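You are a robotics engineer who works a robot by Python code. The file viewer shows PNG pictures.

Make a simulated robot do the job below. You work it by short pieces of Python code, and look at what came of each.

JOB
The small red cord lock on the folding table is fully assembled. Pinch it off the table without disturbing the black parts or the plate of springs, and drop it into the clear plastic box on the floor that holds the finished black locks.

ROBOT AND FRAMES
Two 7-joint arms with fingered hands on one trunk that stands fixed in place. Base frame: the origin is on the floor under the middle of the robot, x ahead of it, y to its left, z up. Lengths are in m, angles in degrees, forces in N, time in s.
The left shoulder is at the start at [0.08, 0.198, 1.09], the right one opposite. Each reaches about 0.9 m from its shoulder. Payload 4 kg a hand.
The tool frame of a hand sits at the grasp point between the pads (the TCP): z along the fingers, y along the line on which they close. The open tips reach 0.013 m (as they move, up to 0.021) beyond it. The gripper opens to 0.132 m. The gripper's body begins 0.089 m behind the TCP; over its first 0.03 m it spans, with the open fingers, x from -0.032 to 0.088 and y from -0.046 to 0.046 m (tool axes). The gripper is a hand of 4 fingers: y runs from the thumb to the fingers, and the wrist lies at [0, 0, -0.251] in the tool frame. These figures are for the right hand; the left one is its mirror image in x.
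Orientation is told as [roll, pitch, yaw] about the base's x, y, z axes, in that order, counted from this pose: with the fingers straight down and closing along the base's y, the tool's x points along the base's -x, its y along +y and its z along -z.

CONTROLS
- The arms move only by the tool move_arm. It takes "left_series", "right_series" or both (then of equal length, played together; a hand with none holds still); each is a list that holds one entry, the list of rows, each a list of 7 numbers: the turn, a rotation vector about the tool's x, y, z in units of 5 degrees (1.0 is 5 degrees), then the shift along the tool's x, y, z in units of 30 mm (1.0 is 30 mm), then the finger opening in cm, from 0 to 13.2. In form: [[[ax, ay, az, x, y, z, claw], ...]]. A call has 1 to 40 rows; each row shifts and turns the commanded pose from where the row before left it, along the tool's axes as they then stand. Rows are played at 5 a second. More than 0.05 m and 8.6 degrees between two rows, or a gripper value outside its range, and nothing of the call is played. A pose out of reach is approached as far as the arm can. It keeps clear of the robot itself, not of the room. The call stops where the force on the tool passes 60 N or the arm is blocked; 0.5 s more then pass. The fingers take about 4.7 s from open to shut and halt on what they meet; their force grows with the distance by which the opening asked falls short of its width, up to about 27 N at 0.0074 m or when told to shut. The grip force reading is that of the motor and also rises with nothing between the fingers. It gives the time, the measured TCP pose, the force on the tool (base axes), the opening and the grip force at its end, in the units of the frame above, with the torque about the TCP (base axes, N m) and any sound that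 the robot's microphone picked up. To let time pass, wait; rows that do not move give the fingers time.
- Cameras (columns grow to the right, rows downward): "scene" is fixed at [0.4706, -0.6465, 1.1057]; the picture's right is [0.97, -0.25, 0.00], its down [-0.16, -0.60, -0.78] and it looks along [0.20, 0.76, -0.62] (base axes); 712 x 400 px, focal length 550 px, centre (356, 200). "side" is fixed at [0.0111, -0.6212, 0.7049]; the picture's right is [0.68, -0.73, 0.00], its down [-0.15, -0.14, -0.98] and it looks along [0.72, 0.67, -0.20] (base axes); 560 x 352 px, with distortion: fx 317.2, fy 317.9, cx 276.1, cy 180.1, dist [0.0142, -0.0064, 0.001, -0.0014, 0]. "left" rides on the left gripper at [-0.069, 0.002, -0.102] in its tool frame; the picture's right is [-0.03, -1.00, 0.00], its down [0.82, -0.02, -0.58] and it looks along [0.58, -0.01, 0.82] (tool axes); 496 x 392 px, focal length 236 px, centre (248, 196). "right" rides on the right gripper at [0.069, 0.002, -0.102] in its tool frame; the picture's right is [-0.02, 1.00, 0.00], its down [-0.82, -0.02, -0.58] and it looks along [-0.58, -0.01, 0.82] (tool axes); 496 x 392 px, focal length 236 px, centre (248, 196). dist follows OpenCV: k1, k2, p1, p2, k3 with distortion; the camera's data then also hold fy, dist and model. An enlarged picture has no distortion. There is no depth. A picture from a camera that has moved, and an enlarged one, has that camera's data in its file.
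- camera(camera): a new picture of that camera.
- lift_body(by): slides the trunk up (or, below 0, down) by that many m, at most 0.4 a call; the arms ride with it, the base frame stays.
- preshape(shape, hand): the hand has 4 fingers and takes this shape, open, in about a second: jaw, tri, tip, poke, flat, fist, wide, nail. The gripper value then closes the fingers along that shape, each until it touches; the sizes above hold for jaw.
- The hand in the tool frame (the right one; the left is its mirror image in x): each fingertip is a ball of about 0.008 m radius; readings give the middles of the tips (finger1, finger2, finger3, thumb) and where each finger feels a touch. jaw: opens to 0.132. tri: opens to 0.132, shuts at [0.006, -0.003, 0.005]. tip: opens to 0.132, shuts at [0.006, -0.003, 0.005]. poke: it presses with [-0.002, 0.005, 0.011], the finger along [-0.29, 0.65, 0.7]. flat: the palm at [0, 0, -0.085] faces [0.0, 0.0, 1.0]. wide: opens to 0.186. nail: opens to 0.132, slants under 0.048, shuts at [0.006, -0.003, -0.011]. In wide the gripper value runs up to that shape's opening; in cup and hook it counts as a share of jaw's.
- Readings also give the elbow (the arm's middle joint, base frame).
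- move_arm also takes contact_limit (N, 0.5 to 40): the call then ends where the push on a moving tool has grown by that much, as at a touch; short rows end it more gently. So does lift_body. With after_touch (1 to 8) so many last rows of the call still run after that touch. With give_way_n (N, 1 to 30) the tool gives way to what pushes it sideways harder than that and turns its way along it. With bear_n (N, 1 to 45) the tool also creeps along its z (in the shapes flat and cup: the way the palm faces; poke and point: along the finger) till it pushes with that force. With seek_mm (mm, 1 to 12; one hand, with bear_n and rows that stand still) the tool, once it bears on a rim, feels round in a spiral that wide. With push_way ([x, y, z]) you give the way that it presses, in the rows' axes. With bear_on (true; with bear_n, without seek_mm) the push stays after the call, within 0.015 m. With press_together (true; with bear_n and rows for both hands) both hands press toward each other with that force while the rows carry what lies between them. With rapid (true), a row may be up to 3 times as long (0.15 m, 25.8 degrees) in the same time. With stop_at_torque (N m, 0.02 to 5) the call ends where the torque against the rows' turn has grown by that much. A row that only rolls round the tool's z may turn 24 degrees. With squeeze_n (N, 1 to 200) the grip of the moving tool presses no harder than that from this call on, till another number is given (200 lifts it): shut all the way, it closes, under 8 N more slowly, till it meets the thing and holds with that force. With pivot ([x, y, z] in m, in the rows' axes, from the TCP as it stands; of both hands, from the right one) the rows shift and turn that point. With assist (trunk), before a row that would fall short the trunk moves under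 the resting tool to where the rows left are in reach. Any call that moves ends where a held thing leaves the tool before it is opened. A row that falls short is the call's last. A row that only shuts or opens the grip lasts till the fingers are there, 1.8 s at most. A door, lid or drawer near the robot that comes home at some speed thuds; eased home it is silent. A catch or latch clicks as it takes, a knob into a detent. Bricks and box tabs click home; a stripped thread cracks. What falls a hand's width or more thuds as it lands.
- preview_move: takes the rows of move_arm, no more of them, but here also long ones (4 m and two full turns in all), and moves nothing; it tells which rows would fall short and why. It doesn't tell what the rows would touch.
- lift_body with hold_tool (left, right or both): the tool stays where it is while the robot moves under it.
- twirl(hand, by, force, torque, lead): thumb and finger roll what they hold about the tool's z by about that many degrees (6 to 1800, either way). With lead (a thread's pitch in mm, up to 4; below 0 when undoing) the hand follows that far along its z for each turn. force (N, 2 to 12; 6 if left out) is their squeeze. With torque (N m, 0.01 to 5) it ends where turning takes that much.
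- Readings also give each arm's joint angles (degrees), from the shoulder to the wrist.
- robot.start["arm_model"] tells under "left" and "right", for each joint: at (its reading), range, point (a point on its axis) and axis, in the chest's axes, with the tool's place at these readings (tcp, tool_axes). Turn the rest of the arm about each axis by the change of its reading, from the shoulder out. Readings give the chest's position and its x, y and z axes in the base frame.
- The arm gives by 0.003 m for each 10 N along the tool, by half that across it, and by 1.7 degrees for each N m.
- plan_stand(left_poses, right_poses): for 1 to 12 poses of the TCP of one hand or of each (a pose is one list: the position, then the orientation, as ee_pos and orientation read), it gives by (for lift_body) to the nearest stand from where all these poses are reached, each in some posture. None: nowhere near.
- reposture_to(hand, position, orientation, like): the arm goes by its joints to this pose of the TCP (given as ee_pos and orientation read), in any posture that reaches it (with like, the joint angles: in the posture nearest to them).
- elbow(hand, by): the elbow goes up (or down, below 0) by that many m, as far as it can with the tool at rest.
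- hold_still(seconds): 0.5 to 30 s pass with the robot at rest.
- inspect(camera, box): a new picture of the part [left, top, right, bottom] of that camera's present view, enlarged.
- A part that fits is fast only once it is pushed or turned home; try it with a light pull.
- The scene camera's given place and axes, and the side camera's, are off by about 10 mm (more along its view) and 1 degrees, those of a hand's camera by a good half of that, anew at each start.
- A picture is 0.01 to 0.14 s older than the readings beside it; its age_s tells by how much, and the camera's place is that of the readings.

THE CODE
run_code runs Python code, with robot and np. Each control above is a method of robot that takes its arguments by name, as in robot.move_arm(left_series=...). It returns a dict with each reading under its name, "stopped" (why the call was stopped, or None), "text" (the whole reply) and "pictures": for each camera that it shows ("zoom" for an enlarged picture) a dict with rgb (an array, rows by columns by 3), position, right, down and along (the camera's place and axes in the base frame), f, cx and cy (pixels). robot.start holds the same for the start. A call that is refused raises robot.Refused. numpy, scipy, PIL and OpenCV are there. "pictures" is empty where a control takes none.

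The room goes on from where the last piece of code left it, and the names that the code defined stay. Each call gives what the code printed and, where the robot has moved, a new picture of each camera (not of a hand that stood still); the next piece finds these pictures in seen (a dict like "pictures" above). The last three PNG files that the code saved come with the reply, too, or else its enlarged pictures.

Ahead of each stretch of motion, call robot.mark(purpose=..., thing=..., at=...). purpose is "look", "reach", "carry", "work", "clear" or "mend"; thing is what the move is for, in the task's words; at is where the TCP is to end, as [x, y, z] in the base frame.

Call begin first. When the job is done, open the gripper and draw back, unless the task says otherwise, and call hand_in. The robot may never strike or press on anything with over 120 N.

Request:
begin()

```text
The code runs in /workdir/runs/start0.
t: 0.0
left_ee_pos: [0.4359, 0.1417, 0.7598]
left_orientation: [0.0, 0.1, 0.0]
left_wrist_force: [0.3, -0.2, -0.8]
left_wrist_torque: [0.0, 0.01, -0.03]
left_width: 0.132
left_finger_force: 0.1
left_shape: jaw
left_fingertips: [[-0.0178, 0.0743, 0.0048], [0.0185, 0.0737, 0.0052], [0.0171, -0.0735, 0.0046], [-0.0181, -0.0739, 0.0053]]
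left_joint angles: [-8.9, -33.1, 94.7, 56.4, 106.4, 163.2, -154.7]
left_elbow: [0.1525, 0.1846, 0.899]
right_ee_pos: [0.417, -0.1929, 0.7553]
right_orientation: [0.0, -0.1, 0.0]
right_wrist_force: [0.5, 0.0, -0.1]
right_wrist_torque: [-0.03, 0.01, 0.07]
right_width: 0.1318
right_finger_force: 0.0
right_shape: jaw
right_fingertips: [[0.0177, 0.0743, 0.0056], [-0.0184, 0.0736, 0.0044], [-0.0189, -0.0736, 0.0047], [0.0181, -0.0738, 0.005]]
right_joint angles: [-0.8, -40.5, 95.2, 63.6, 105.8, 163.9, 16.7]
right_elbow: [0.1275, -0.1961, 0.8951]
trunk travel left (down, up): [-0.5, 0.34]
chest position: [0.0017, -0.0007, 1.091]
chest axes: [[1.0, -0.0002, -0.0014], [0.0002, 1.0, 0.0001], [0.0014, -0.0001, 1.0]]
at 0 s; pictures: scene, right, left, side
```

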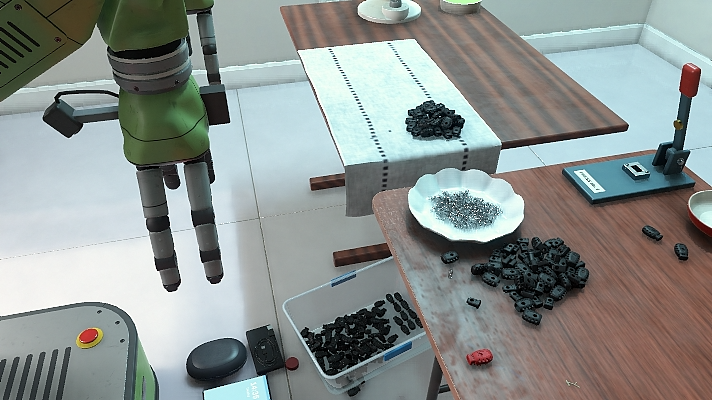

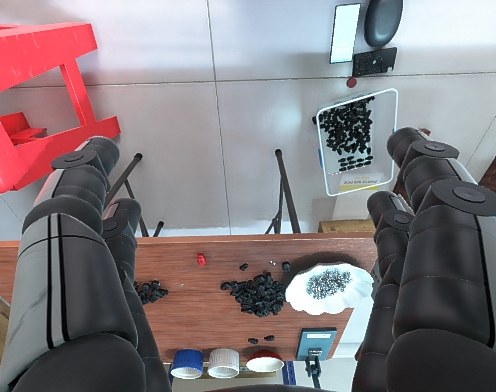

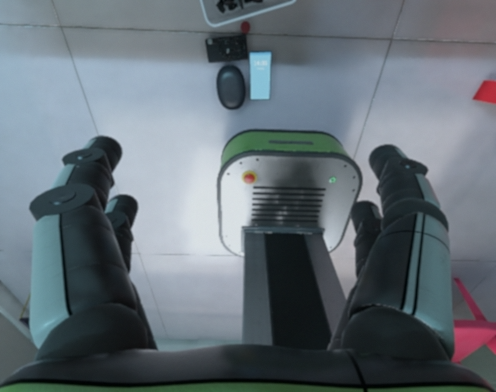

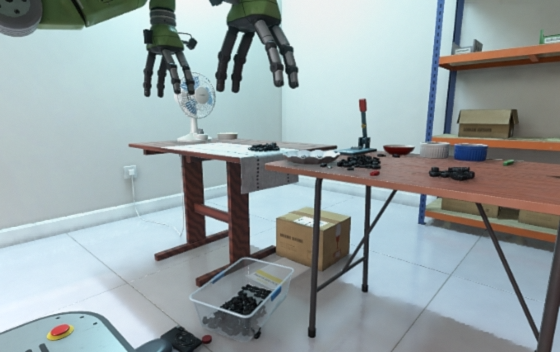

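```python
from PIL import Image
P=robot.start['pictures']
for k,v in P.items():
    print(k,{a:(np.round(b,4).tolist() if not isinstance(b,str) else b) for a,b in v.items() if a!='rgb'})
print(robot.start['arm_model'])
z1=robot.inspect(camera='scene',box=[440,327,520,387])['pictures']['zoom']
z2=robot.inspect(camera='right',box=[172,235,232,283])['pictures']['zoom']
z3=robot.inspect(camera='side',box=[345,153,405,193])['pictures']['zoom']
for i,z in enumerate([z1,z2,z3]):
    print({a:(np.round(b,4).tolist() if not isinstance(b,str) else b) for a,b in z.items() if a!='rgb'},z['rgb'].shape)
    Image.fromarray(z['rgb']).save(f'z{i}.png')
```

```text
scene {'position': [0.4706, -0.6465, 1.1057], 'right': [0.9683, -0.2499, 0.0], 'down': [-0.1557, -0.6034, -0.7821], 'along': [0.1954, 0.7573, -0.6232], 'f': 549.5, 'cx': 356.0, 'cy': 200.0, 'age_s': 0.1}
right {'position': [0.3475, -0.1895, 0.8578], 'right': [0.0268, 0.9997, 0.0002], 'down': [0.8153, -0.022, 0.5786], 'along': [0.5784, -0.0153, -0.8156], 'f': 236.5, 'cx': 248.0, 'cy': 196.0, 'age_s': 0.1}
left {'position': [0.5062, 0.1436, 0.8622], 'right': [0.0249, -0.9997, 0.0004], 'down': [-0.8156, -0.0201, 0.5783], 'along': [-0.5781, -0.0147, -0.8159], 'f': 236.5, 'cx': 248.0, 'cy': 196.0, 'age_s': 0.087}
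side {'position': [0.0111, -0.6212, 0.7049], 'right': [0.6801, -0.7331, 0.0], 'down': [-0.1477, -0.1371, -0.9795], 'along': [0.7181, 0.6662, -0.2015], 'f': 317.2, 'cx': 276.1, 'cy': 180.1, 'fy': 317.9, 'dist': [0.0142, -0.0064, 0.001, -0.0014, 0.0], 'model': 'radial', 'age_s': 0.104}
{'left': {'at': [-8.92, -33.11, 94.66, 56.36, 106.41, 163.24, -154.68], 'range': [[-107.0, 107.0], [-66.0, 124.0], [-26.0, 95.0], [2.0, 147.0], [-164.0, 164.0], [-164.0, 164.0], [-172.0, 172.0]], 'point': [[0.0783, 0.1977, 0.1003], [0.0785, 0.1977, 0.0002], [-0.012, 0.2119, -0.1406], [0.1509, 0.1863, -0.1887], [0.2528, 0.1703, -0.1746], [0.4338, 0.1419, -0.0772], [0.4339, 0.1419, -0.1472]], 'axis': [[-0.0014, 0.0001, 1.0], [-0.1551, -0.9879, -0.0001], [-0.1551, -0.9879, -0.0001], [-0.1551, -0.9879, -0.0001], [-0.8723, 0.137, -0.4694], [-0.7836, 0.3705, 0.4987], [-0.0018, 0.0001, 1.0]], 'slides': [False, False, False, False, False, False, False], 'tcp': [0.4343, 0.1419, -0.3286], 'tool_axes': [[-1.0, 0.0001, -0.0018], [0.0001, 1.0, -0.0001], [0.0018, -0.0001, -1.0]]}, 'right': {'at': [-0.81, -40.49, 95.16, 63.57, 105.85, 163.87, 16.67], 'range': [[-107.0, 107.0], [-66.0, 124.0], [-26.0, 95.0], [2.0, 147.0], [-164.0, 164.0], [-164.0, 164.0], [-172.0, 172.0]], 'point': [[0.0783, -0.1974, 0.1003], [0.0785, -0.1974, 0.0003], [-0.0304, -0.199, -0.1276], [0.1275, -0.1967, -0.1951], [0.2306, -0.1953, -0.1805], [0.4132, -0.1927, -0.082], [0.4135, -0.1927, -0.152]], 'axis': [[0.0014, -0.0001, -1.0], [0.0141, -0.9999, 0.0001], [0.0141, -0.9999, 0.0001], [0.0141, -0.9999, 0.0001], [0.8802, 0.0124, 0.4745], [0.8321, 0.2481, -0.496], [0.0049, 0.0004, -1.0]], 'slides': [False, False, False, False, False, False, False], 'tcp': [0.4144, -0.1926, -0.3334], 'tool_axes': [[-1.0, 0.0007, -0.0049], [0.0007, 1.0,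 0.0004], [0.0049, 0.0004, -1.0]]}}
{'position': [0.4706, -0.6465, 1.1057], 'right': [0.9683, -0.2499, 0.0], 'down': [-0.1557, -0.6034, -0.7821], 'along': [0.1954, 0.7573, -0.6232], 'f': 3663.3, 'cx': -470.7, 'cy': -846.7, 'age_s': 0.1} (400, 712, 3)
{'position': [0.3475, -0.1895, 0.8578], 'right': [0.0268, 0.9997, 0.0002], 'down': [0.8153, -0.022, 0.5786], 'along': [0.5784, -0.0153, -0.8156], 'f': 1931.3, 'cx': 623.7, 'cy': -318.5, 'age_s': 0.1} (392, 496, 3)
{'position': [0.0111, -0.6212, 0.7049], 'right': [0.6801, -0.7331, 0.0], 'down': [-0.1477, -0.1371, -0.9795], 'along': [0.7181, 0.6662, -0.2015], 'f': 2777.1, 'cx': -585.8, 'cy': 237.1, 'age_s': 0.104} (350, 560, 3)
at 0 s; pictures: z0.png, z1.png, z2.png
```

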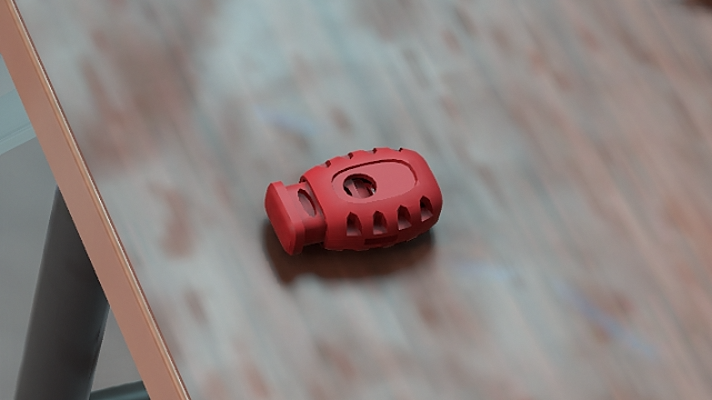

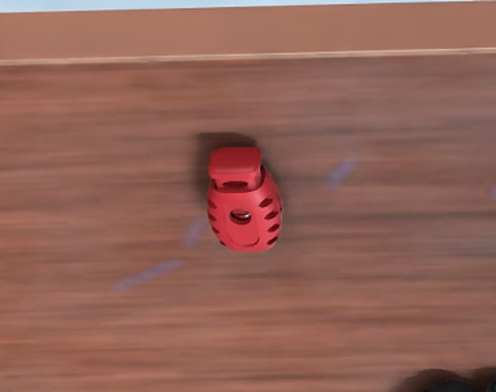

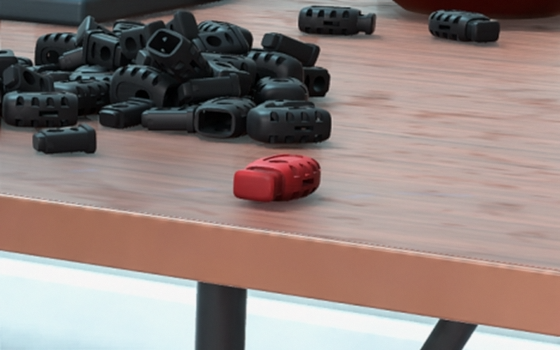

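```python
import cv2
def ray(c,u,v):
    if 'dist' in c:
        K=np.array([[c['f'],0,c['cx']],[0,c['fy'],c['cy']],[0,0,1]])
        x,y=cv2.undistortPoints(np.array([[[u,v]]],float),K,np.array(c['dist']))[0,0]
    else:
        x=(u-c['cx'])/c['f'];y=(v-c['cy'])/c.get('fy',c['f'])
    d=np.array(c['along'])+x*np.array(c['right'])+y*np.array(c['down'])
    return np.array(c['position']),d/np.linalg.norm(d)
def tri(*rs):
    A=np.zeros((3,3));b=np.zeros(3)
    for o,d in rs:
        M=np.eye(3)-np.outer(d,d);A+=M;b+=M@o
    p=np.linalg.solve(A,b)
    return p.round(4),[round(float(np.linalg.norm(np.cross(p-o,d))),4) for o,d in rs]
def onz(c,u,v,z):
    o,d=ray(c,u,v);return (o+d*(z-o[2])/d[2]).round(4)
def proj(c,p):
    q=np.array(p)-np.array(c['position']);a=q@np.array(c['along'])
    return np.array([c['cx']+c['f']*(q@np.array(c['right']))/a,c['cy']+c['f']*(q@np.array(c['down']))/a])
r1=ray(z1,358,202);r2=ray(z2,242,201);r3=ray(z3,279,178)
print(tri(r1,r2,r3),tri(r1,r2),tri(r2,r3),tri(r1,r3))
b1=robot.inspect(camera='scene',box=[230,250,470,400])['pictures']['zoom']
b2=robot.inspect(camera='right',box=[280,80,432,200])['pictures']['zoom']
b3=robot.inspect(camera='side',box=[160,245,330,352])['pictures']['zoom']
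for i,z in enumerate([b1,b2,b3]):
    Image.fromarray(z['rgb']).save(f'z{i}.png')
```

```text
(array([ 0.7093, -0.2947,  0.5611]), [0.0105, 0.0068, 0.0093]) (array([ 0.7183, -0.2942,  0.5452]), [0.0034, 0.0034]) (array([ 0.7032, -0.2902,  0.5669]), [0.0052, 0.0052]) (array([ 0.7041, -0.3022,  0.568 ]), [0.0083, 0.0083])
at 0 s; pictures: z0.png, z1.png, z2.png
```

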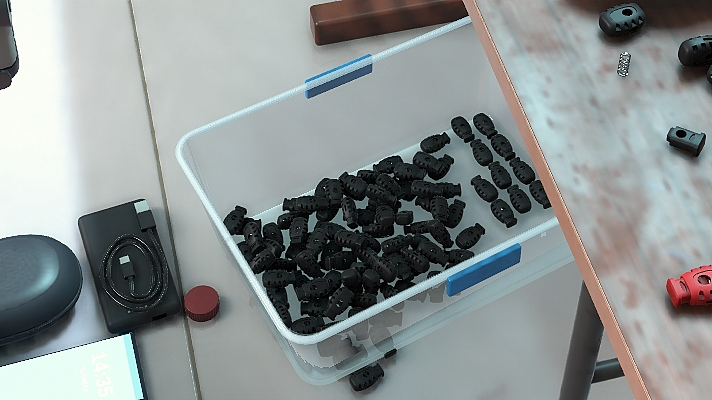

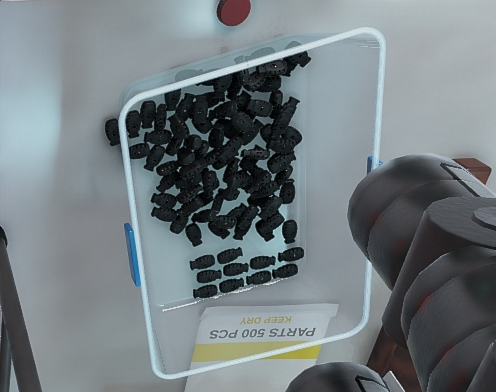

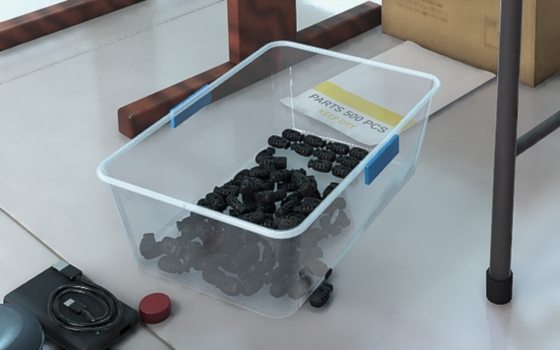

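```python
print('A',tri(ray(b1,181,146),ray(b2,379,33),ray(b3,100,172)))
print('B',tri(ray(b1,300,340),ray(b2,125,108),ray(b3,287,236)))
print('C',tri(ray(b2,160,375),ray(b3,438,80)))
print('D',tri(ray(b2,364,330),ray(b3,275,43)))
print('cap',tri(ray(b1,202,299),ray(b2,234,9),ray(b3,155,303),ray(P['left'],245,26)))
for z in (0.545,0.555,0.565):
    print(z,'edge',onz(P['right'],100,240,z),onz(P['right'],200,238.5,z),onz(P['right'],370,237,z),'| scene',onz(P['scene'],375,200,z),onz(P['scene'],456,398,z))
    print('lock',onz(z2,235,158,z+.006),onz(z2,249,250,z+.006),onz(z2,208,208,z+.006),onz(z2,282,208,z+.006),onz(z1,280,218,z+.006),onz(z1,437,190,z+.006))
print(robot.plan_stand(right_poses=[[0.71,-0.294,0.56,0,0,0],[0.71,-0.294,0.66,0,0,0]]))
print(robot.plan_stand(right_poses=[[0.65,0.17,0.2,0,0,0]]))
```

```text
A (array([0.5165, 0.2382, 0.1064]), [0.0102, 0.0103, 0.0052])
B (array([0.5772, 0.0207, 0.1044]), [0.0101, 0.0084, 0.0064])
C (array([0.877 , 0.1007, 0.1232]), [0.0064, 0.0064])
D (array([0.8224, 0.3224, 0.1184]), [0.0044, 0.0044])
cap (array([0.5131, 0.1489, 0.0022]), [0.0095, 0.0094, 0.0075, 0.0036])
0.545 edge [ 0.6626 -0.4744  0.545 ] [ 0.6637 -0.2871  0.545 ] [0.6683 0.0277 0.545 ] | scene [0.6765 0.0271 0.545 ] [ 0.6661 -0.3402  0.545 ]
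lock [ 0.7005 -0.2907  0.551 ] [ 0.7341 -0.2921  0.551 ] [ 0.7182 -0.2998  0.551 ] [ 0.7187 -0.2819  0.551 ] [ 0.6979 -0.3004  0.551 ] [ 0.7276 -0.3019  0.551 ]
0.555 edge [ 0.6525 -0.4653  0.555 ] [ 0.6536 -0.284   0.555 ] [0.6581 0.0207 0.555 ] | scene [0.6729 0.0151 0.555 ] [ 0.6626 -0.3457  0.555 ]
lock [ 0.689  -0.2874  0.561 ] [ 0.7215 -0.2887  0.561 ] [ 0.7061 -0.2962  0.561 ] [ 0.7066 -0.2789  0.561 ] [ 0.6938 -0.3066  0.561 ] [ 0.723  -0.3081  0.561 ]
0.565 edge [ 0.6425 -0.4562  0.565 ] [ 0.6435 -0.2809  0.565 ] [0.6478 0.0138 0.565 ] | scene [0.6692 0.0031 0.565 ] [ 0.6591 -0.3511  0.565 ]
lock [ 0.6775 -0.2841  0.571 ] [ 0.7089 -0.2854  0.571 ] [ 0.694  -0.2926  0.571 ] [ 0.6945 -0.2759  0.571 ] [ 0.6897 -0.3128  0.571 ] [ 0.7183 -0.3143  0.571 ]
{'stopped': None, 'text': 'by: None', 'by': None, 'pictures': {}}
{'stopped': None, 'text': 'by: None', 'by': None, 'pictures': {}}
at 0 s; pictures: scene, side
```

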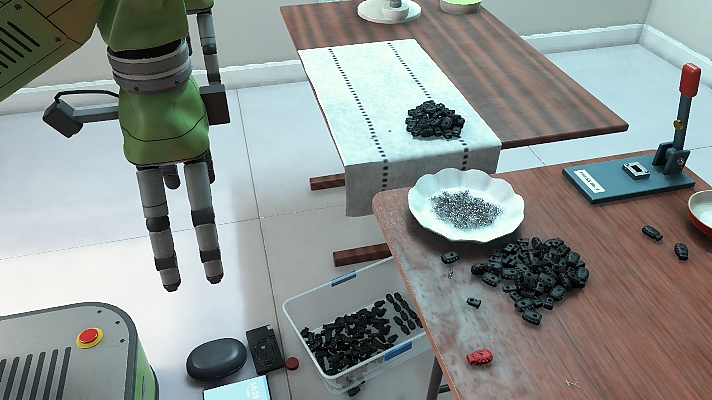

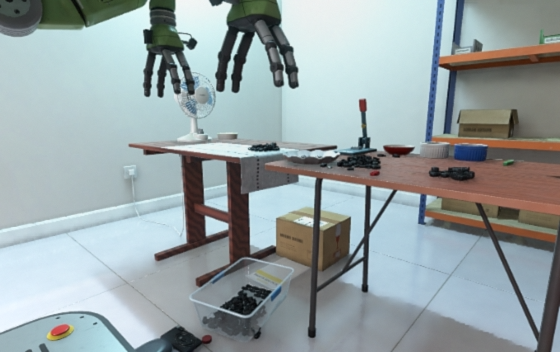

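```python
for pit in (0,-5,-10,-15,-20,-30):
    for yaw in (0,180):
        print(pit,yaw,robot.plan_stand(right_poses=[[0.71,-0.294,0.56,0,pit if yaw==0 else -pit,yaw]])['by'],robot.plan_stand(right_poses=[[0.71,-0.294,0.56,0,pit if yaw==0 else -pit,yaw],[0.70,-0.294,0.63,0,pit if yaw==0 else -pit,yaw]])['by'])
for z in (0.15,0.2,0.3):
  for pit in (0,-15,-30,-45):
    print('box',z,pit,robot.plan_stand(right_poses=[[0.64,0.15,z,0,pit,30]])['by'],robot.plan_stand(left_poses=[[0.64,0.15,z,0,pit,0]])['by'])
```

```text
0 0 None None
0 180 None None
-5 0 None None
-5 180 None None
-10 0 -0.3 -0.2
-10 180 -0.3 -0.2
-15 0 -0.3 -0.2
-15 180 -0.3 -0.2
-20 0 -0.3 -0.2
-20 180 -0.3 -0.2
-30 0 -0.3 -0.3
-30 180 -0.3 -0.3
box 0.15 0 None None
box 0.15 -15 None -0.4
box 0.15 -30 None -0.4
box 0.15 -45 None -0.4
box 0.2 0 None -0.4
box 0.2 -15 None -0.4
box 0.2 -30 None -0.4
box 0.2 -45 None -0.4
box 0.3 0 None -0.4
box 0.3 -15 -0.4 -0.4
box 0.3 -30 -0.4 -0.3
box 0.3 -45 -0.4 -0.3
at 0 s; pictures: scene, side
```

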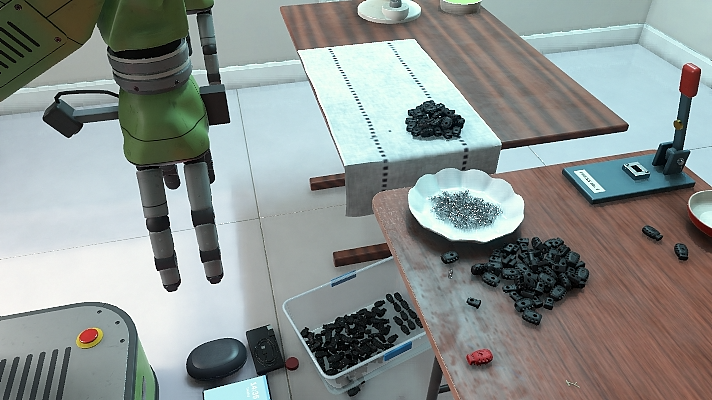

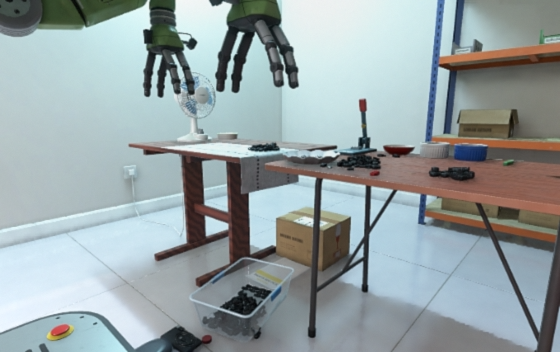

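```python
from scipy.spatial.transform import Rotation as Rot, Slerp
from scipy.optimize import least_squares
AM=robot.start['arm_model']
R0=np.diag([-1.,1,-1])
def Rof(rpy): return Rot.from_euler('xyz',rpy,degrees=True).as_matrix()@R0
def rpyof(R): return Rot.from_matrix(R@R0.T).as_euler('xyz',degrees=True)
def fk(h,q,cz):
    m=AM[h];R=np.eye(3);t=np.array([0.0017,-0.0007,cz]);pts=[]
    for i in range(7):
        p=np.array(m['point'][i]);a=np.array(m['axis'][i]);a=a/np.linalg.norm(a)
        pts.append(R@p+t)
        Ri=Rot.from_rotvec(a*np.radians(q[i]-m['at'][i])).as_matrix()
        t=t+R@(p-Ri@p);R=R@Ri
    return R@np.array(m['tcp'])+t,R@np.array(m['tool_axes']).T,np.array(pts)
def ik(h,p,Rg,cz,q0=None):
    m=AM[h];rg=np.array(m['range']);q0=np.clip(np.array(m['at'] if q0 is None else q0,float),rg[:,0]+.5,rg[:,1]-.5)
    def f(q):
        pp,RR,_=fk(h,q,cz)
        return np.r_[(pp-p)*100,Rot.from_matrix(RR@Rg.T).as_rotvec()*30,(q-q0)*0.0005]
    s=least_squares(f,q0,bounds=(rg[:,0],rg[:,1]))
    return s.x,np.linalg.norm(s.fun[:6])
for dz in (-0.1,-0.15,-0.2,-0.25,-0.3):
    for pit in (-8,-12,-15):
        q,e=ik('right',np.array([0.72,-0.292,0.55]),Rof([0,pit,-2]),1.091+dz)
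        print(dz,pit,q.round(0),round(e,3))
def Rlean(tilt,az,yaw):
    ax=np.array([np.sin(np.radians(az)),-np.cos(np.radians(az)),0])
    return Rot.from_rotvec(ax*np.radians(tilt)).as_matrix()@Rof([0,0,yaw])
for dz in (-0.45,-0.49):
  for z in (0.12,0.15):
    for tl in (20,30,40):
        q,e=ik('right',np.array([0.635,0.14,z]),Rlean(tl,31,31),1.091+dz)
        print('box',dz,z,tl,q.round(0),round(e,3))
print('leg foot',onz(P['right'],278,151,0),onz(P['side'],312,336,0))
print('base front',onz(P['left'],290,130,0.05), tri(ray(P['left'],249,177),ray(P['scene'],90,336),ray(P['side'],61,329)))
print('table2 foot',onz(P['scene'],335,262,0.02),onz(P['side'],198,283,0.02),'cloth',tri(ray(P['scene'],346,216),ray(P['side'],241,194)))
print(robot.start.keys())
```

```text
-0.1 -8 [  9.  60.   3.  22. 154.  92.  56.] 0.001
-0.1 -12 [  9.  47.  16.  26. 154.  93.  55.] 0.0
-0.1 -15 [  9.  41.  22.  29. 155.  92.  55.] 0.0
-0.15 -8 [  9.  54.  15.  25. 148. 104.  51.] 0.0
-0.15 -12 [  9.  45.  24.  29. 149. 103.  51.] 0.0
-0.15 -15 [  9.  39.  28.  31. 150. 101.  52.] 0.0
-0.2 -8 [  9.  53.  21.  27. 144. 113.  46.] 0.0
-0.2 -12 [  9.  45.  28.  30. 145. 112.  47.] 0.0
-0.2 -15 [  9.  40.  33.  33. 146. 110.  48.] 0.0
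-0.25 -8 [  9.  55.  24.  28. 139. 122.  41.] 0.0
-0.25 -12 [  9.  47.  31.  31. 140. 120.  42.] 0.0
-0.25 -15 [  9.  42.  36.  33. 142. 119.  43.] 0.0
-0.3 -8 [  9.  59.  25.  27. 134. 130.  37.] 0.0
-0.3 -12 [  9.  51.  32.  31. 136. 128.  38.] 0.0
-0.3 -15 [  9.  46.  37.  33. 137. 126.  39.] 0.0
box -0.45 0.12 20 [-31.  42.  11.  26. 161.  70.  71.] 0.0
box -0.45 0.12 30 [-31.  26.  24.  33. 163.  62.  74.] 0.0
box -0.45 0.12 40 [-32.  32. -12.  68. 164.  57.  76.] 0.125
box -0.45 0.15 20 [-31.  37.  19.  29. 158.  77.  69.] 0.0
box -0.45 0.15 30 [-31.  23.  30.  36. 161.  69.  72.] 0.0
box -0.45 0.15 40 [-32.  15.  27.  48. 164.  58.  75.] 0.0
box -0.49 0.12 20 [-31.  36.  21.  30. 157.  80.  68.] 0.0
box -0.49 0.12 30 [-31.  22.  31.  37. 160.  71.  71.] 0.0
box -0.49 0.12 40 [-32.  12.  35.  43. 164.  58.  75.] 0.0
box -0.49 0.15 20 [-31.  34.  26.  32. 155.  86.  65.] 0.0
box -0.49 0.15 30 [-31.  20.  36.  39. 158.  76.  69.] 0.0
box -0.49 0.15 40 [-32.  10.  40.  44. 162.  64.  73.] 0.0
leg foot [ 0.7429 -0.0823  0.    ] [ 0.7607 -0.0858  0.    ]
base front [ 0.2186 -0.0115  0.05  ] (array([0.1427, 0.128 , 0.2498]), [0.0034, 0.0079, 0.0058])
table2 foot [0.6855 0.4199 0.02  ] [0.6781 0.4403 0.02  ] cloth (array([0.6414, 0.1052, 0.4605]), [0.0063, 0.0063])
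dict_keys(['stopped', 'text', 't', 'left_ee_pos', 'left_orientation', 'left_wrist_force', 'left_wrist_torque', 'left_width', 'left_finger_force', 'left_shape', 'left_fingertips', 'left_joint angles', 'left_elbow', 'right_ee_pos', 'right_orientation', 'right_wrist_force', 'right_wrist_torque', 'right_width', 'right_finger_force', 'right_shape', 'right_fingertips', 'right_joint angles', 'right_elbow', 'trunk travel left (down, up)', 'chest position', 'chest axes', 'pictures', 'arm_model'])
at 0 s; pictures: none, as the robot has not moved
```

```python
c1=robot.inspect(camera='side',box=[115,110,355,290])['pictures']['zoom']
c2=robot.inspect(camera='scene',box=[270,100,570,280])['pictures']['zoom']
c3=robot.inspect(camera='right',box=[280,100,496,392])['pictures']['zoom']
for i,z in enumerate([c1,c2,c3]):
    Image.fromarray(z['rgb']).save(f'z{i}.png')
print('far-left',tri(ray(P['scene'],280,6),ray(P['side'],129,145)))
print('near-left',tri(ray(P['scene'],344,165),ray(P['side'],241,158)))
```

```text
far-left (array([0.6527, 0.9326, 0.5614]), [0.0013, 0.0013])
near-left (array([0.6399, 0.1023, 0.5743]), [0.0043, 0.0043])
at 0 s; pictures: z0.png, z1.png, z2.png
```

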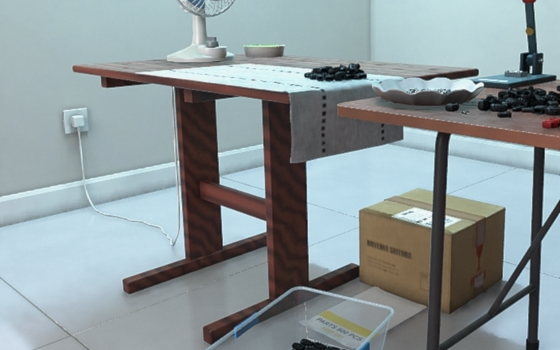

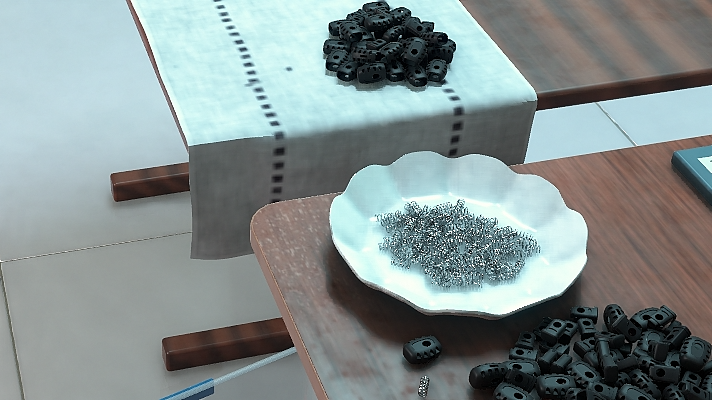

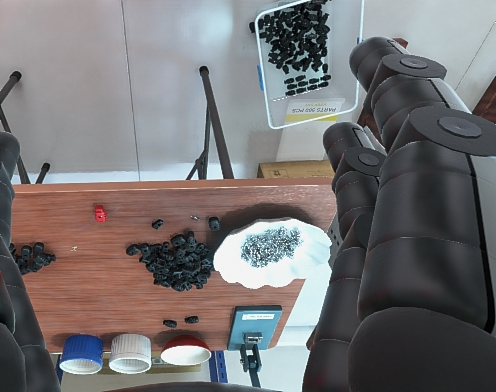

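```python
cmd={h:(np.array(robot.start[h+'_ee_pos']),Rof(robot.start[h+'_orientation']),13.2) for h in('left','right')}
def rows_from(h,poses):
    p,R,_=cmd[h];out=[]
    for pn,Rn,w in poses:
        rv=Rot.from_matrix(R.T@Rn).as_rotvec(degrees=True)/5
        sh=R.T@(np.array(pn)-p)/0.03
        out.append([float(x) for x in (*rv,*sh,w)]);p,R=np.array(pn),Rn
    return out
def path(h,ctrl,Rg,w,n,ease=True,wfrac=1.0):
    p,R,w0=cmd[h];pts=[p]+[np.array(c,float) for c in ctrl]
    sl=Slerp([0,1],Rot.from_matrix([R,Rg]));out=[]
    for i in range(1,n+1):
        t=i/n;s=t*t*(3-2*t) if ease else t
        q=list(pts)
        while len(q)>1:q=[a+(b-a)*s for a,b in zip(q[:-1],q[1:])]
        out.append((q[0],sl(min(s,1)).as_matrix(),w0+(w-w0)*min(1,t/wfrac)))
    return out
def show(r,hs=('right',)):
    print('stopped',r['stopped'],'t',r.get('t'),'chest',r.get('chest position'))
    for k in r:
        if any(k.startswith(h) for h in hs) or 'sound' in k: print(' ',k,r[k])
def go(**kw):
    ps={h:kw.pop(h) for h in('left','right') if h in kw}
    r=robot.move_arm(**{h+'_series':[rows_from(h,v)] for h,v in ps.items()},**kw)
    for h,v in ps.items(): cmd[h]=v[-1]
    return r
for pit in(-8,-12,-20):
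    pp=path('right',[[0.69,-0.293,0.70],[0.715,-0.293,0.55]],Rof([0,pit,-2]),3,20)
    print(pit,robot.preview_move(right_series=[rows_from('right',pp)])['text'])
for dz in(-0.1,-0.12,-0.15,-0.2):
  for pit in (-3,-5,-8):
    q,e=ik('right',np.array([0.728,-0.292,0.545]),Rof([0,pit,-2]),1.091+dz);print(dz,pit,q.round(0),round(e,3))
```

```text
-8 right hand would fall short: row 16, 17, 18, 19 (row 16: the arm is stretched; short by 0.011 m and 0.0 degrees; the last pose is in reach with the trunk moved by -0.1 m; with assist the robot looks for a place from which the rows are in reach)
right fingertips at the last pose, as now bent (base frame): [[0.699, -0.218, 0.544], [0.735, -0.219, 0.549], [0.73, -0.367, 0.549], [0.694, -0.366, 0.544]]
-12 right hand would fall short: row 18, 19 (row 18: joint 5 at its end (1 is at the shoulder); short by 0.011 m and 0.0 degrees; the last pose is in reach with the trunk moved by -0.05 m; with assist the robot looks for a place from which the rows are in reach)
right fingertips at the last pose, as now bent (base frame): [[0.7, -0.218, 0.543], [0.735, -0.219, 0.55], [0.73, -0.367, 0.55], [0.695, -0.366, 0.543]]
-20 every row is in reach
right fingertips at the last pose, as now bent (base frame): [[0.701, -0.218, 0.54], [0.735, -0.22, 0.553], [0.73, -0.367, 0.553], [0.696, -0.366, 0.54]]
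-0.1 -3 [  8.  73. -12.  19. 154.  89.  58.] 1.853
-0.1 -5 [  8.  73. -12.  19. 155.  87.  58.] 1.218
-0.1 -8 [  9.  72. -12.  19. 157.  84.  59.] 0.274
-0.12 -3 [  8.  74. -12.  19. 153.  91.  56.] 1.409
-0.12 -5 [  8.  74. -12.  19. 154.  90.  57.] 0.768
-0.12 -8 [  9.  66.  -2.  21. 154.  91.  56.] 0.002
-0.15 -3 [  8.  77. -12.  19. 151.  96.  55.] 0.834
-0.15 -5 [  8.  77. -12.  19. 152.  94.  55.] 0.185
-0.15 -8 [  9.  60.   8.  23. 150. 100.  53.] 0.001
-0.2 -3 [  8.  81. -12.  19. 148. 103.  52.] 0.116
-0.2 -5 [  8.  67.   5.  22. 146. 108.  49.] 0.001
-0.2 -8 [  9.  57.  16.  25. 145. 110.  48.] 0.0
at 0 s; pictures: scene, side
```

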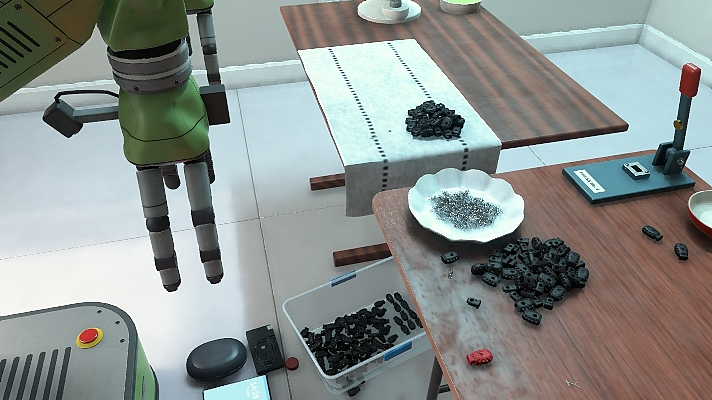

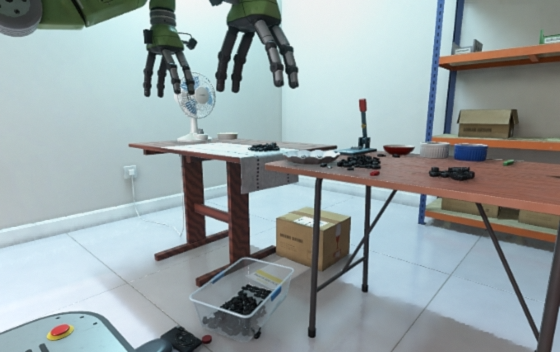

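```python
robot.mark(purpose='reach',thing='small red cord lock',at=[0.70,-0.292,0.615])
r=robot.lift_body(by=-0.13);show(r,('left','right'))
r=robot.preshape(shape='nail',hand='right');show(r)
for h in cmd: cmd[h]=(np.array(r[h+'_ee_pos']),Rof(r[h+'_orientation']),13.2)
pp=path('right',[[0.58,-0.28,0.64],[0.70,-0.292,0.615]],Rof([0,-11,-2]),3.2,22)
print(robot.preview_move(right_series=[rows_from('right',pp)])['text'])
```

```text
stopped None t 2.1 chest [0.0013, -0.0006, 0.966]
  left_ee_pos [0.4352, 0.142, 0.6311]
  left_orientation [0.0, 0.1, 0.0]
  left_wrist_force [-0.2, 0.2, -0.1]
  left_wrist_torque [0.04, 0.0, 0.0]
  left_width 0.132
  left_finger_force 0.0
  left_shape jaw
  left_fingertips [[-0.0178, 0.0743, 0.0048], [0.0185, 0.0737, 0.0052], [0.0171, -0.0735, 0.0046], [-0.0181, -0.0739, 0.0053]]
  left_joint angles [-9.0, -32.4, 92.3, 58.2, 105.3, 164.4, -155.7]
  left_elbow [0.1521, 0.1846, 0.7717]
  right_ee_pos [0.4174, -0.1926, 0.6247]
  right_orientation [0.1, -0.1, 0.1]
  right_wrist_force [0.7, -0.6, -0.1]
  right_wrist_torque [-0.03, 0.04, -0.01]
  right_width 0.1318
  right_finger_force 0.0
  right_shape jaw
  right_fingertips [[0.0177, 0.0743, 0.0056], [-0.0184, 0.0736, 0.0044], [-0.0189, -0.0736, 0.0047], [0.0181, -0.0738, 0.005]]
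  right_joint angles [-0.8, -39.5, 93.0, 64.8, 105.3, 164.5, 16.1]
  right_elbow [0.1298, -0.1959, 0.7638]
stopped None t 3.0 chest [0.0014, -0.0006, 0.9661]
  right_ee_pos [0.4171, -0.1924, 0.6242]
  right_orientation [0.0, -0.1, 0.1]
  right_wrist_force [0.1, -0.2, 1.3]
  right_wrist_torque [-0.01, 0.0, 0.02]
  right_width 0.1318
  right_finger_force 0.0
  right_shape nail
  right_fingertips [[0.0177, 0.0743, 0.0056], [-0.0184, 0.0736, 0.0044], [-0.0189, -0.0736, 0.0047], [0.0181, -0.0738, 0.005]]
  right_joint angles [-0.8, -39.5, 92.9, 65.0, 105.3, 164.4, 16.2]
  right_elbow [0.1289, -0.1978, 0.7666]
every row is in reach
right fingertips at the last pose, as now bent (base frame): [[0.685, -0.219, 0.609], [0.72, -0.22, 0.616], [0.714, -0.368, 0.615], [0.679, -0.366, 0.609]]
at 3 s; pictures: scene, right, left, side
```

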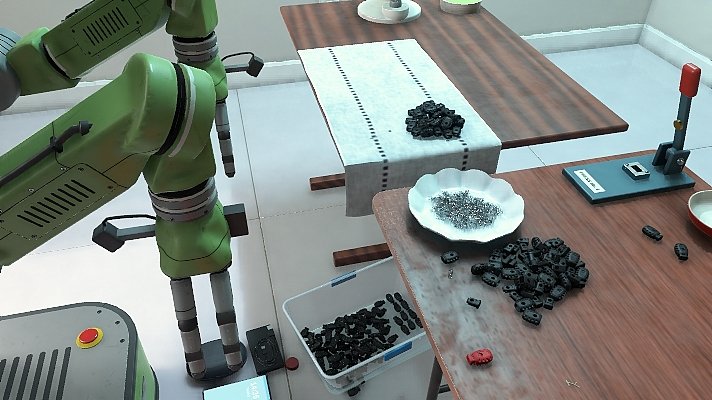

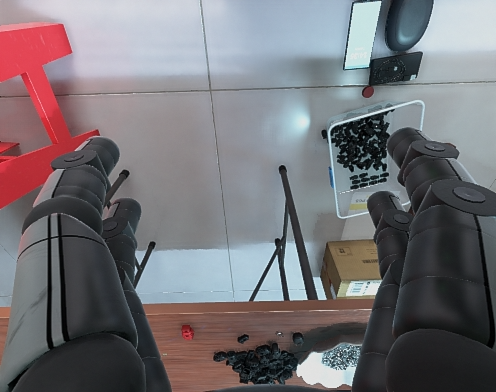

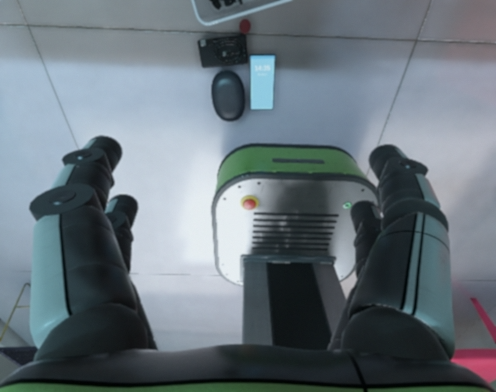

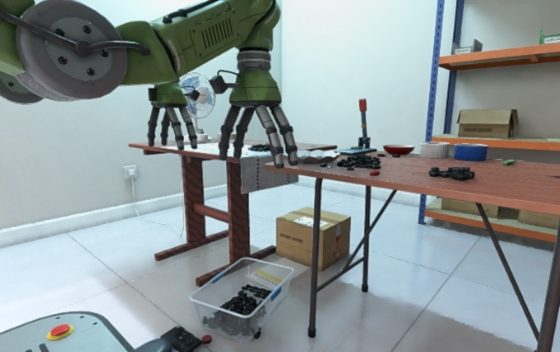

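```python
S1=dict(seen)
z4=robot.inspect(camera='right',box=[157,308,217,356])['pictures']['zoom']
r=go(right=pp);show(r)
Image.fromarray(z4['rgb']).save('z0.png')
```

```text
stopped None t 8.5 chest [0.002, -0.0005, 0.9647]
  right_ee_pos [0.6988, -0.2935, 0.6167]
  right_orientation [0.0, -11.2, -2.1]
  right_wrist_force [-0.3, 0.2, 0.6]
  right_wrist_torque [0.02, 0.02, -0.02]
  right_width 0.0295
  right_finger_force 0.0
  right_shape nail
  right_fingertips [[0.0183, 0.0236, -0.0117], [-0.0183, 0.0241, -0.0114], [-0.017, -0.0244, -0.0109], [0.0188, -0.0247, -0.012]]
  right_joint angles [9.3, 37.6, 33.4, 35.7, 141.8, 117.7, 43.4]
  right_elbow [0.352, -0.2392, 0.813]
  right joints allow a turn about the tool's z of [130.0, -220.0]
at 9 s; pictures: scene, right, side, z0.png
```

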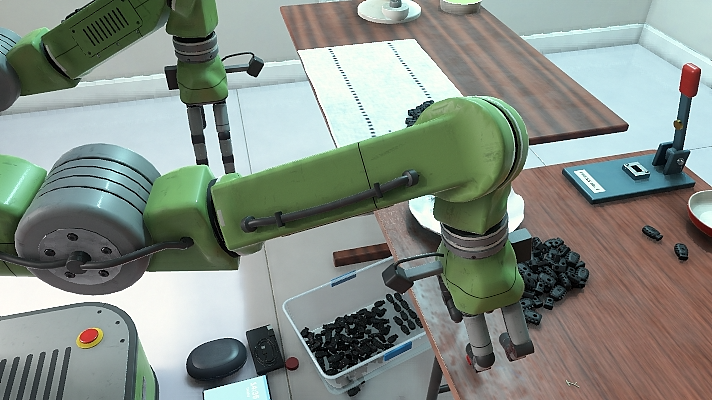

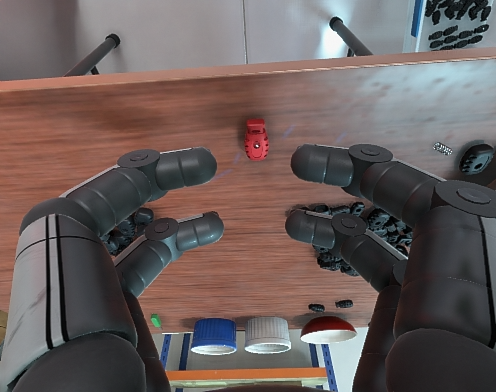

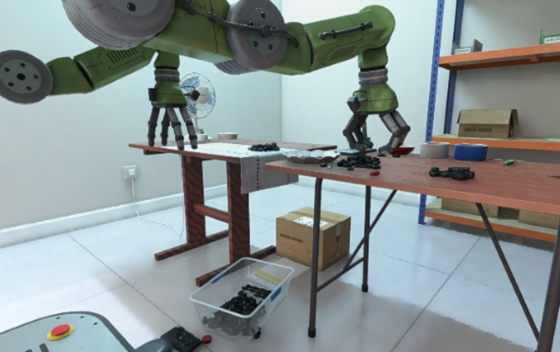

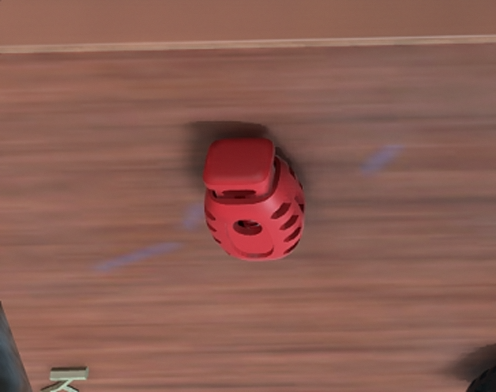

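```python
S2=dict(seen);r2_=r
z5=robot.inspect(camera='right',box=[215,106,299,172])['pictures']['zoom']
z6=robot.inspect(camera='right',box=[160,110,350,260])['pictures']['zoom']
z7=robot.inspect(camera='side',box=[320,115,432,185])['pictures']['zoom']
for i,z in enumerate([z5,z6,z7]):
    print({a:(np.round(b,4).tolist() if not isinstance(b,str) else b) for a,b in z.items() if a!='rgb'},z['rgb'].shape)
    Image.fromarray(z['rgb']).resize((z['rgb'].shape[1]*2,z['rgb'].shape[0]*2),Image.LANCZOS).save(f'z{i}.png')
Rm=Rof(r['right_orientation']);pm=np.array(r['right_ee_pos'])
for t in r['right_fingertips']:
    w=pm+Rm@np.array(t);print(w.round(4),2*proj(z6,w).round(1),2*proj(z7,w).round(1))
```

```text
{'position': [0.6105, -0.2873, 0.7038], 'right': [0.06, 0.9981, 0.0041], 'down': [0.6885, -0.0444, 0.7239], 'along': [0.7227, -0.0406, -0.6899], 'f': 1396.4, 'cx': 194.9, 'cy': 532.6, 'age_s': 0.081} (392, 496, 3)
{'position': [0.6105, -0.2873, 0.7038], 'right': [0.06, 0.9981, 0.0041], 'down': [0.6885, -0.0444, 0.7239], 'along': [0.7227, -0.0406, -0.6899], 'f': 617.4, 'cx': 229.7, 'cy': 224.7, 'age_s': 0.081} (392, 496, 3)
{'position': [0.0111, -0.6212, 0.7049], 'right': [0.6801, -0.7331, 0.0], 'down': [-0.1477, -0.1371, -0.9795], 'along': [0.7181, 0.6662, -0.2015], 'f': 1588.8, 'cx': -220.0, 'cy': 325.4, 'age_s': 0.085} (350, 560, 3)
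[ 0.6795 -0.2692  0.6246] [720.2 322.6] [414.4 353.6]
[ 0.7154 -0.27    0.6314] [689.2 637.8] [493. 313.]
[ 0.7125 -0.3184  0.6307] [210.8 633.2] [685.  331.4]
[ 0.6771 -0.3174  0.6248] [145.6 331. ] [610.2 370. ]
at 9 s; pictures: z0.png, z1.png, z2.png
```

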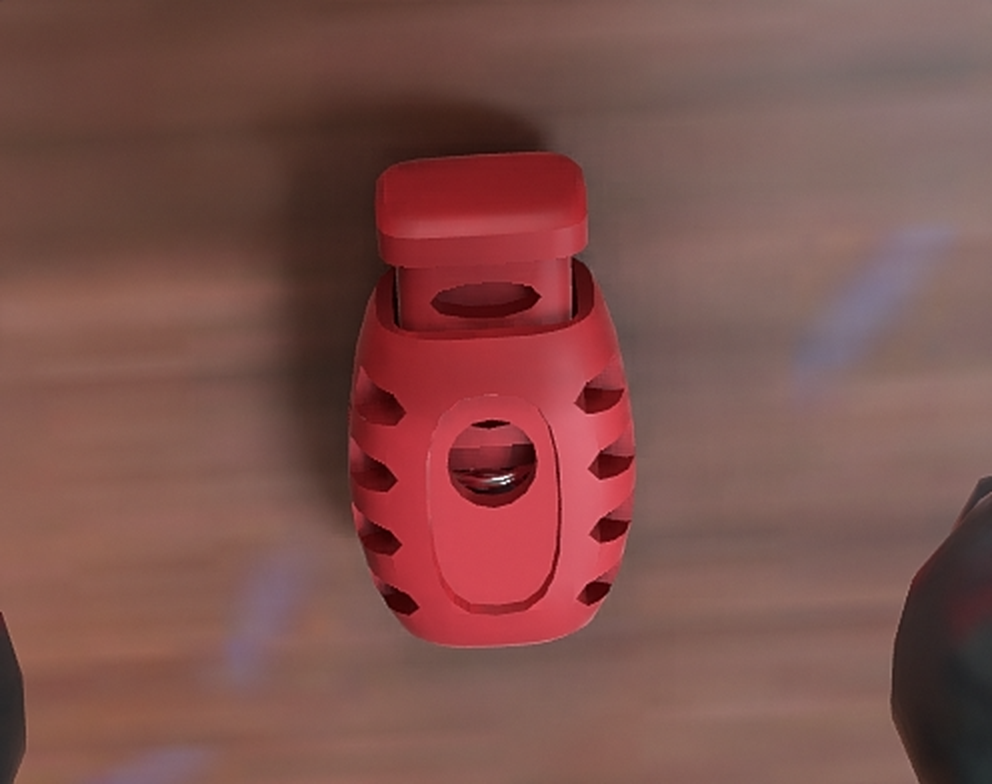

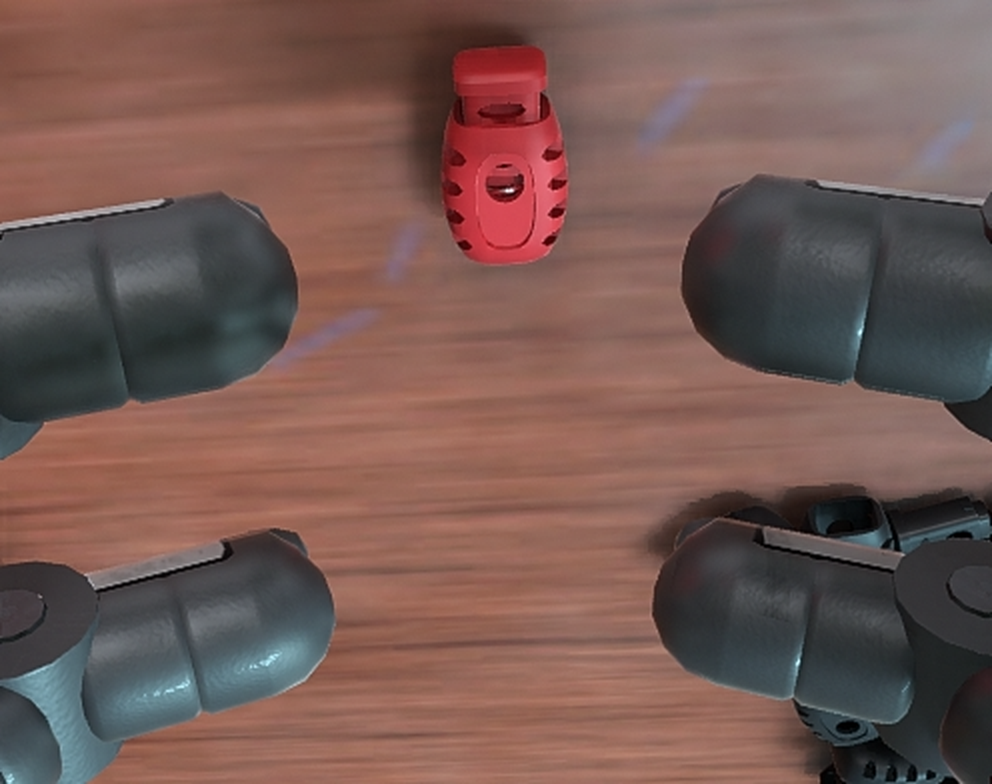

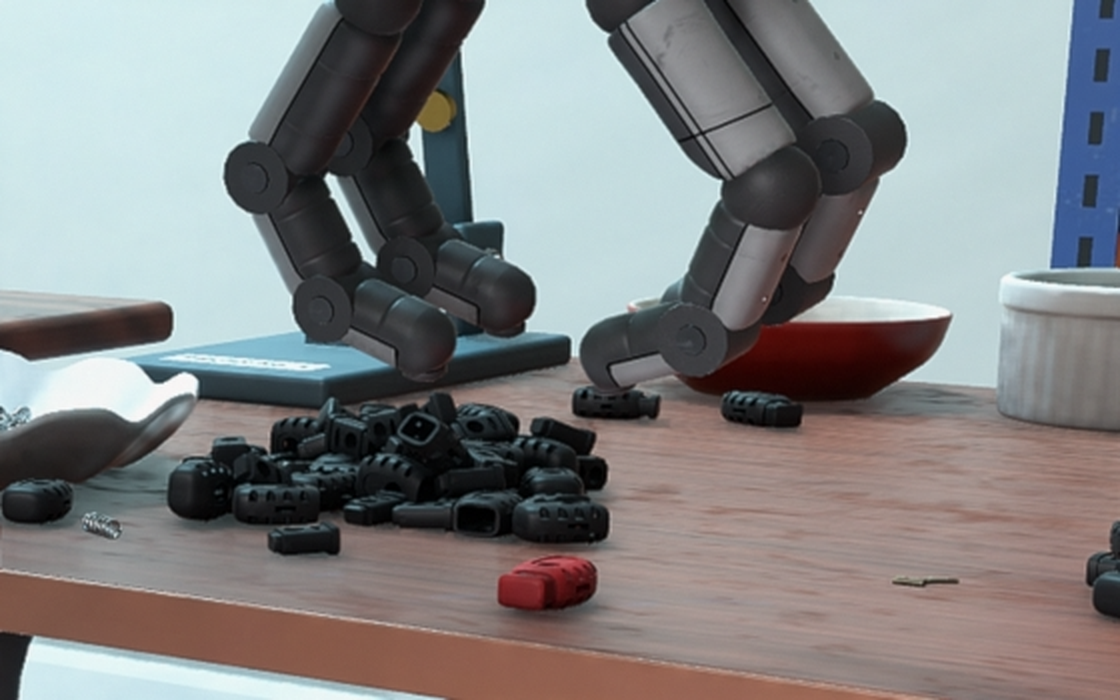

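```python
def adj(c,x):
    B=np.array([c['right'],c['down'],c['along']]).T
    B2=B@Rot.from_rotvec(np.radians(x[3:6])).as_matrix()
    d=dict(c);d['position']=np.array(c['position'])+B@x[:3]/1000;d['right'],d['down'],d['along']=B2.T
    return d
tipsT=np.array([[.018,.024,-.0115],[-.018,.024,-.0115],[-.018,-.024,-.0115],[.018,-.024,-.0115]])
tw=pm+tipsT@Rm.T
p0=np.array(robot.start['right_ee_pos']);Rs=Rof(robot.start['right_orientation'])
known=[(0,z6,tw[0],(391,138.5),3),(0,z6,tw[1],(369,303.5),3),(0,z6,tw[2],(126,307.5),3),(0,z6,tw[3],(100,146),3),
 (1,z7,tw[0],(210,170),1.5),(1,z7,tw[1],(251.5,148.5),1.5),(1,z7,tw[3],(307.5,177),1.5),
 (2,P['scene'],p0+Rs@[.018,-.074,.005],(171,283),1.5),(2,P['scene'],p0+Rs@[-.018,-.074,.005],(214,275),1.5)]
feat=[[(0,z5,(246,232),5),(0,z2,(240.5,216),4),(0,z4,(247.5,227),4),(2,z1,(360,186),3),(1,z7,(278,280),2)],
 [(0,z5,(240.5,95),5),(0,z2,(235,158),4),(0,z4,(239,163),4),(1,z7,(259.5,296),1),(2,z1,(279,219),4)],
 [(0,z5,(436,152.5),7),(0,z2,(342,173),4),(0,z4,(383,159),4)],
 [(0,z6,(189,156.5),3),(0,z2,(184,262),5),(0,z4,(184,245),5)]]
def res(x):
    X=x[:18].reshape(3,6);F=x[18:].reshape(-1,3);o=[]
    for k,c,p,uv,s in known:o+=list((proj(adj(c,X[k]),p)-uv)/s)
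    for p,ob in zip(F,feat):
        for k,c,uv,s in ob:o+=list((proj(adj(c,X[k]),p)-uv)/s)
    o+=list(X[0]/[5,5,6,.6,.6,.6])+list(X[1]/[10,10,15,1,1,1])+list(X[2]/[10,10,15,1,1,1])
    return np.array(o)
s=least_squares(res,np.r_[np.zeros(18),np.tile([.71,-.29,.56],4)])
X=s.x[:18].reshape(3,6);F=s.x[18:].reshape(-1,3)
print(X.round(2));print(F.round(4));print(s.fun.round(1))
print(np.sqrt(np.diag(np.linalg.inv(s.jac.T@s.jac)))[18:].round(4))
zt=F[2:,2].mean();zc=F[1,2]
c=adj(z5,X[0])
L=onz(c,174,230,zc);Rr=onz(c,318,225,zc);print('sides',L,Rr,np.linalg.norm(L-Rr))
print('notch mids',[onz(c,u/2,v/2,zc+.004) for u,v in[(491,397),(493,464),(495,531),(497,594)]])
print('top panel',onz(c,490/2,395/2,F[0,2]),onz(c,496/2,612/2,F[0,2]-.001))
cs=adj(z1,X[2]);print('scene ends',onz(cs,279,219,zc),onz(cs,432,190,zc))
cs=adj(P['scene'],X[2]);print('black plunger',onz(cs,473,302,zc),'nearest of pile',onz(cs,531,317,zc),'K',onz(cs,572,383,zt))
```

```text
[[-4.3   2.45  2.42 -0.52  0.04  0.05]
 [ 2.1   0.08 -7.44 -0.26 -0.45  0.22]
 [-1.04 -6.42 13.3   0.54 -0.12  0.53]]
[[ 0.7067 -0.291   0.5702]
 [ 0.6921 -0.2907  0.5657]
 [ 0.7044 -0.2684  0.5598]
 [ 0.7366 -0.3107  0.5595]]
[ 0.   0.5 -0.4 -0.6  0.2 -0.4  0.   0.1  0.6 -0.6 -0.7 -0.   0.1  0.1
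  0.4 -0.1 -0.4 -0.  -0.3  0.1 -0.  -0.2 -0.2  0.9  0.1  0.  -1.1  1.1
  0.3 -0.1  0.2 -0.3  0.1 -0.   0.6 -0.2 -0.3 -0.  -0.3  0.1  0.3 -0.6
  0.   0.4  0.2  0.2  0.  -0.2 -0.3 -0.  -0.9  0.5  0.4 -0.9  0.1  0.1
  0.2  0.  -0.5 -0.3 -0.4  0.2 -0.1 -0.6  0.9  0.5 -0.1  0.5]
[0.001  0.0005 0.0011 0.0009 0.0005 0.001  0.0015 0.0007 0.0014 0.0022
 0.0009 0.0019]
sides [ 0.709  -0.2993  0.5657] [ 0.7094 -0.2824  0.5657] 0.016904733065032436
notch mids [array([ 0.7026, -0.2908,  0.5697]), array([ 0.707 , -0.2908,  0.5697]), array([ 0.7117, -0.2908,  0.5697]), array([ 0.7163, -0.2909,  0.5697])]
top panel [ 0.7021 -0.2908  0.5702] [ 0.718  -0.291   0.5692]
scene ends [ 0.6922 -0.2907  0.5657] [ 0.7203 -0.2921  0.5657]
black plunger [ 0.7336 -0.2112  0.5657] nearest of pile [ 0.7929 -0.2526  0.5657] K [ 0.7939 -0.3454  0.5597]
at 9 s; pictures: none, as the robot has not moved
```

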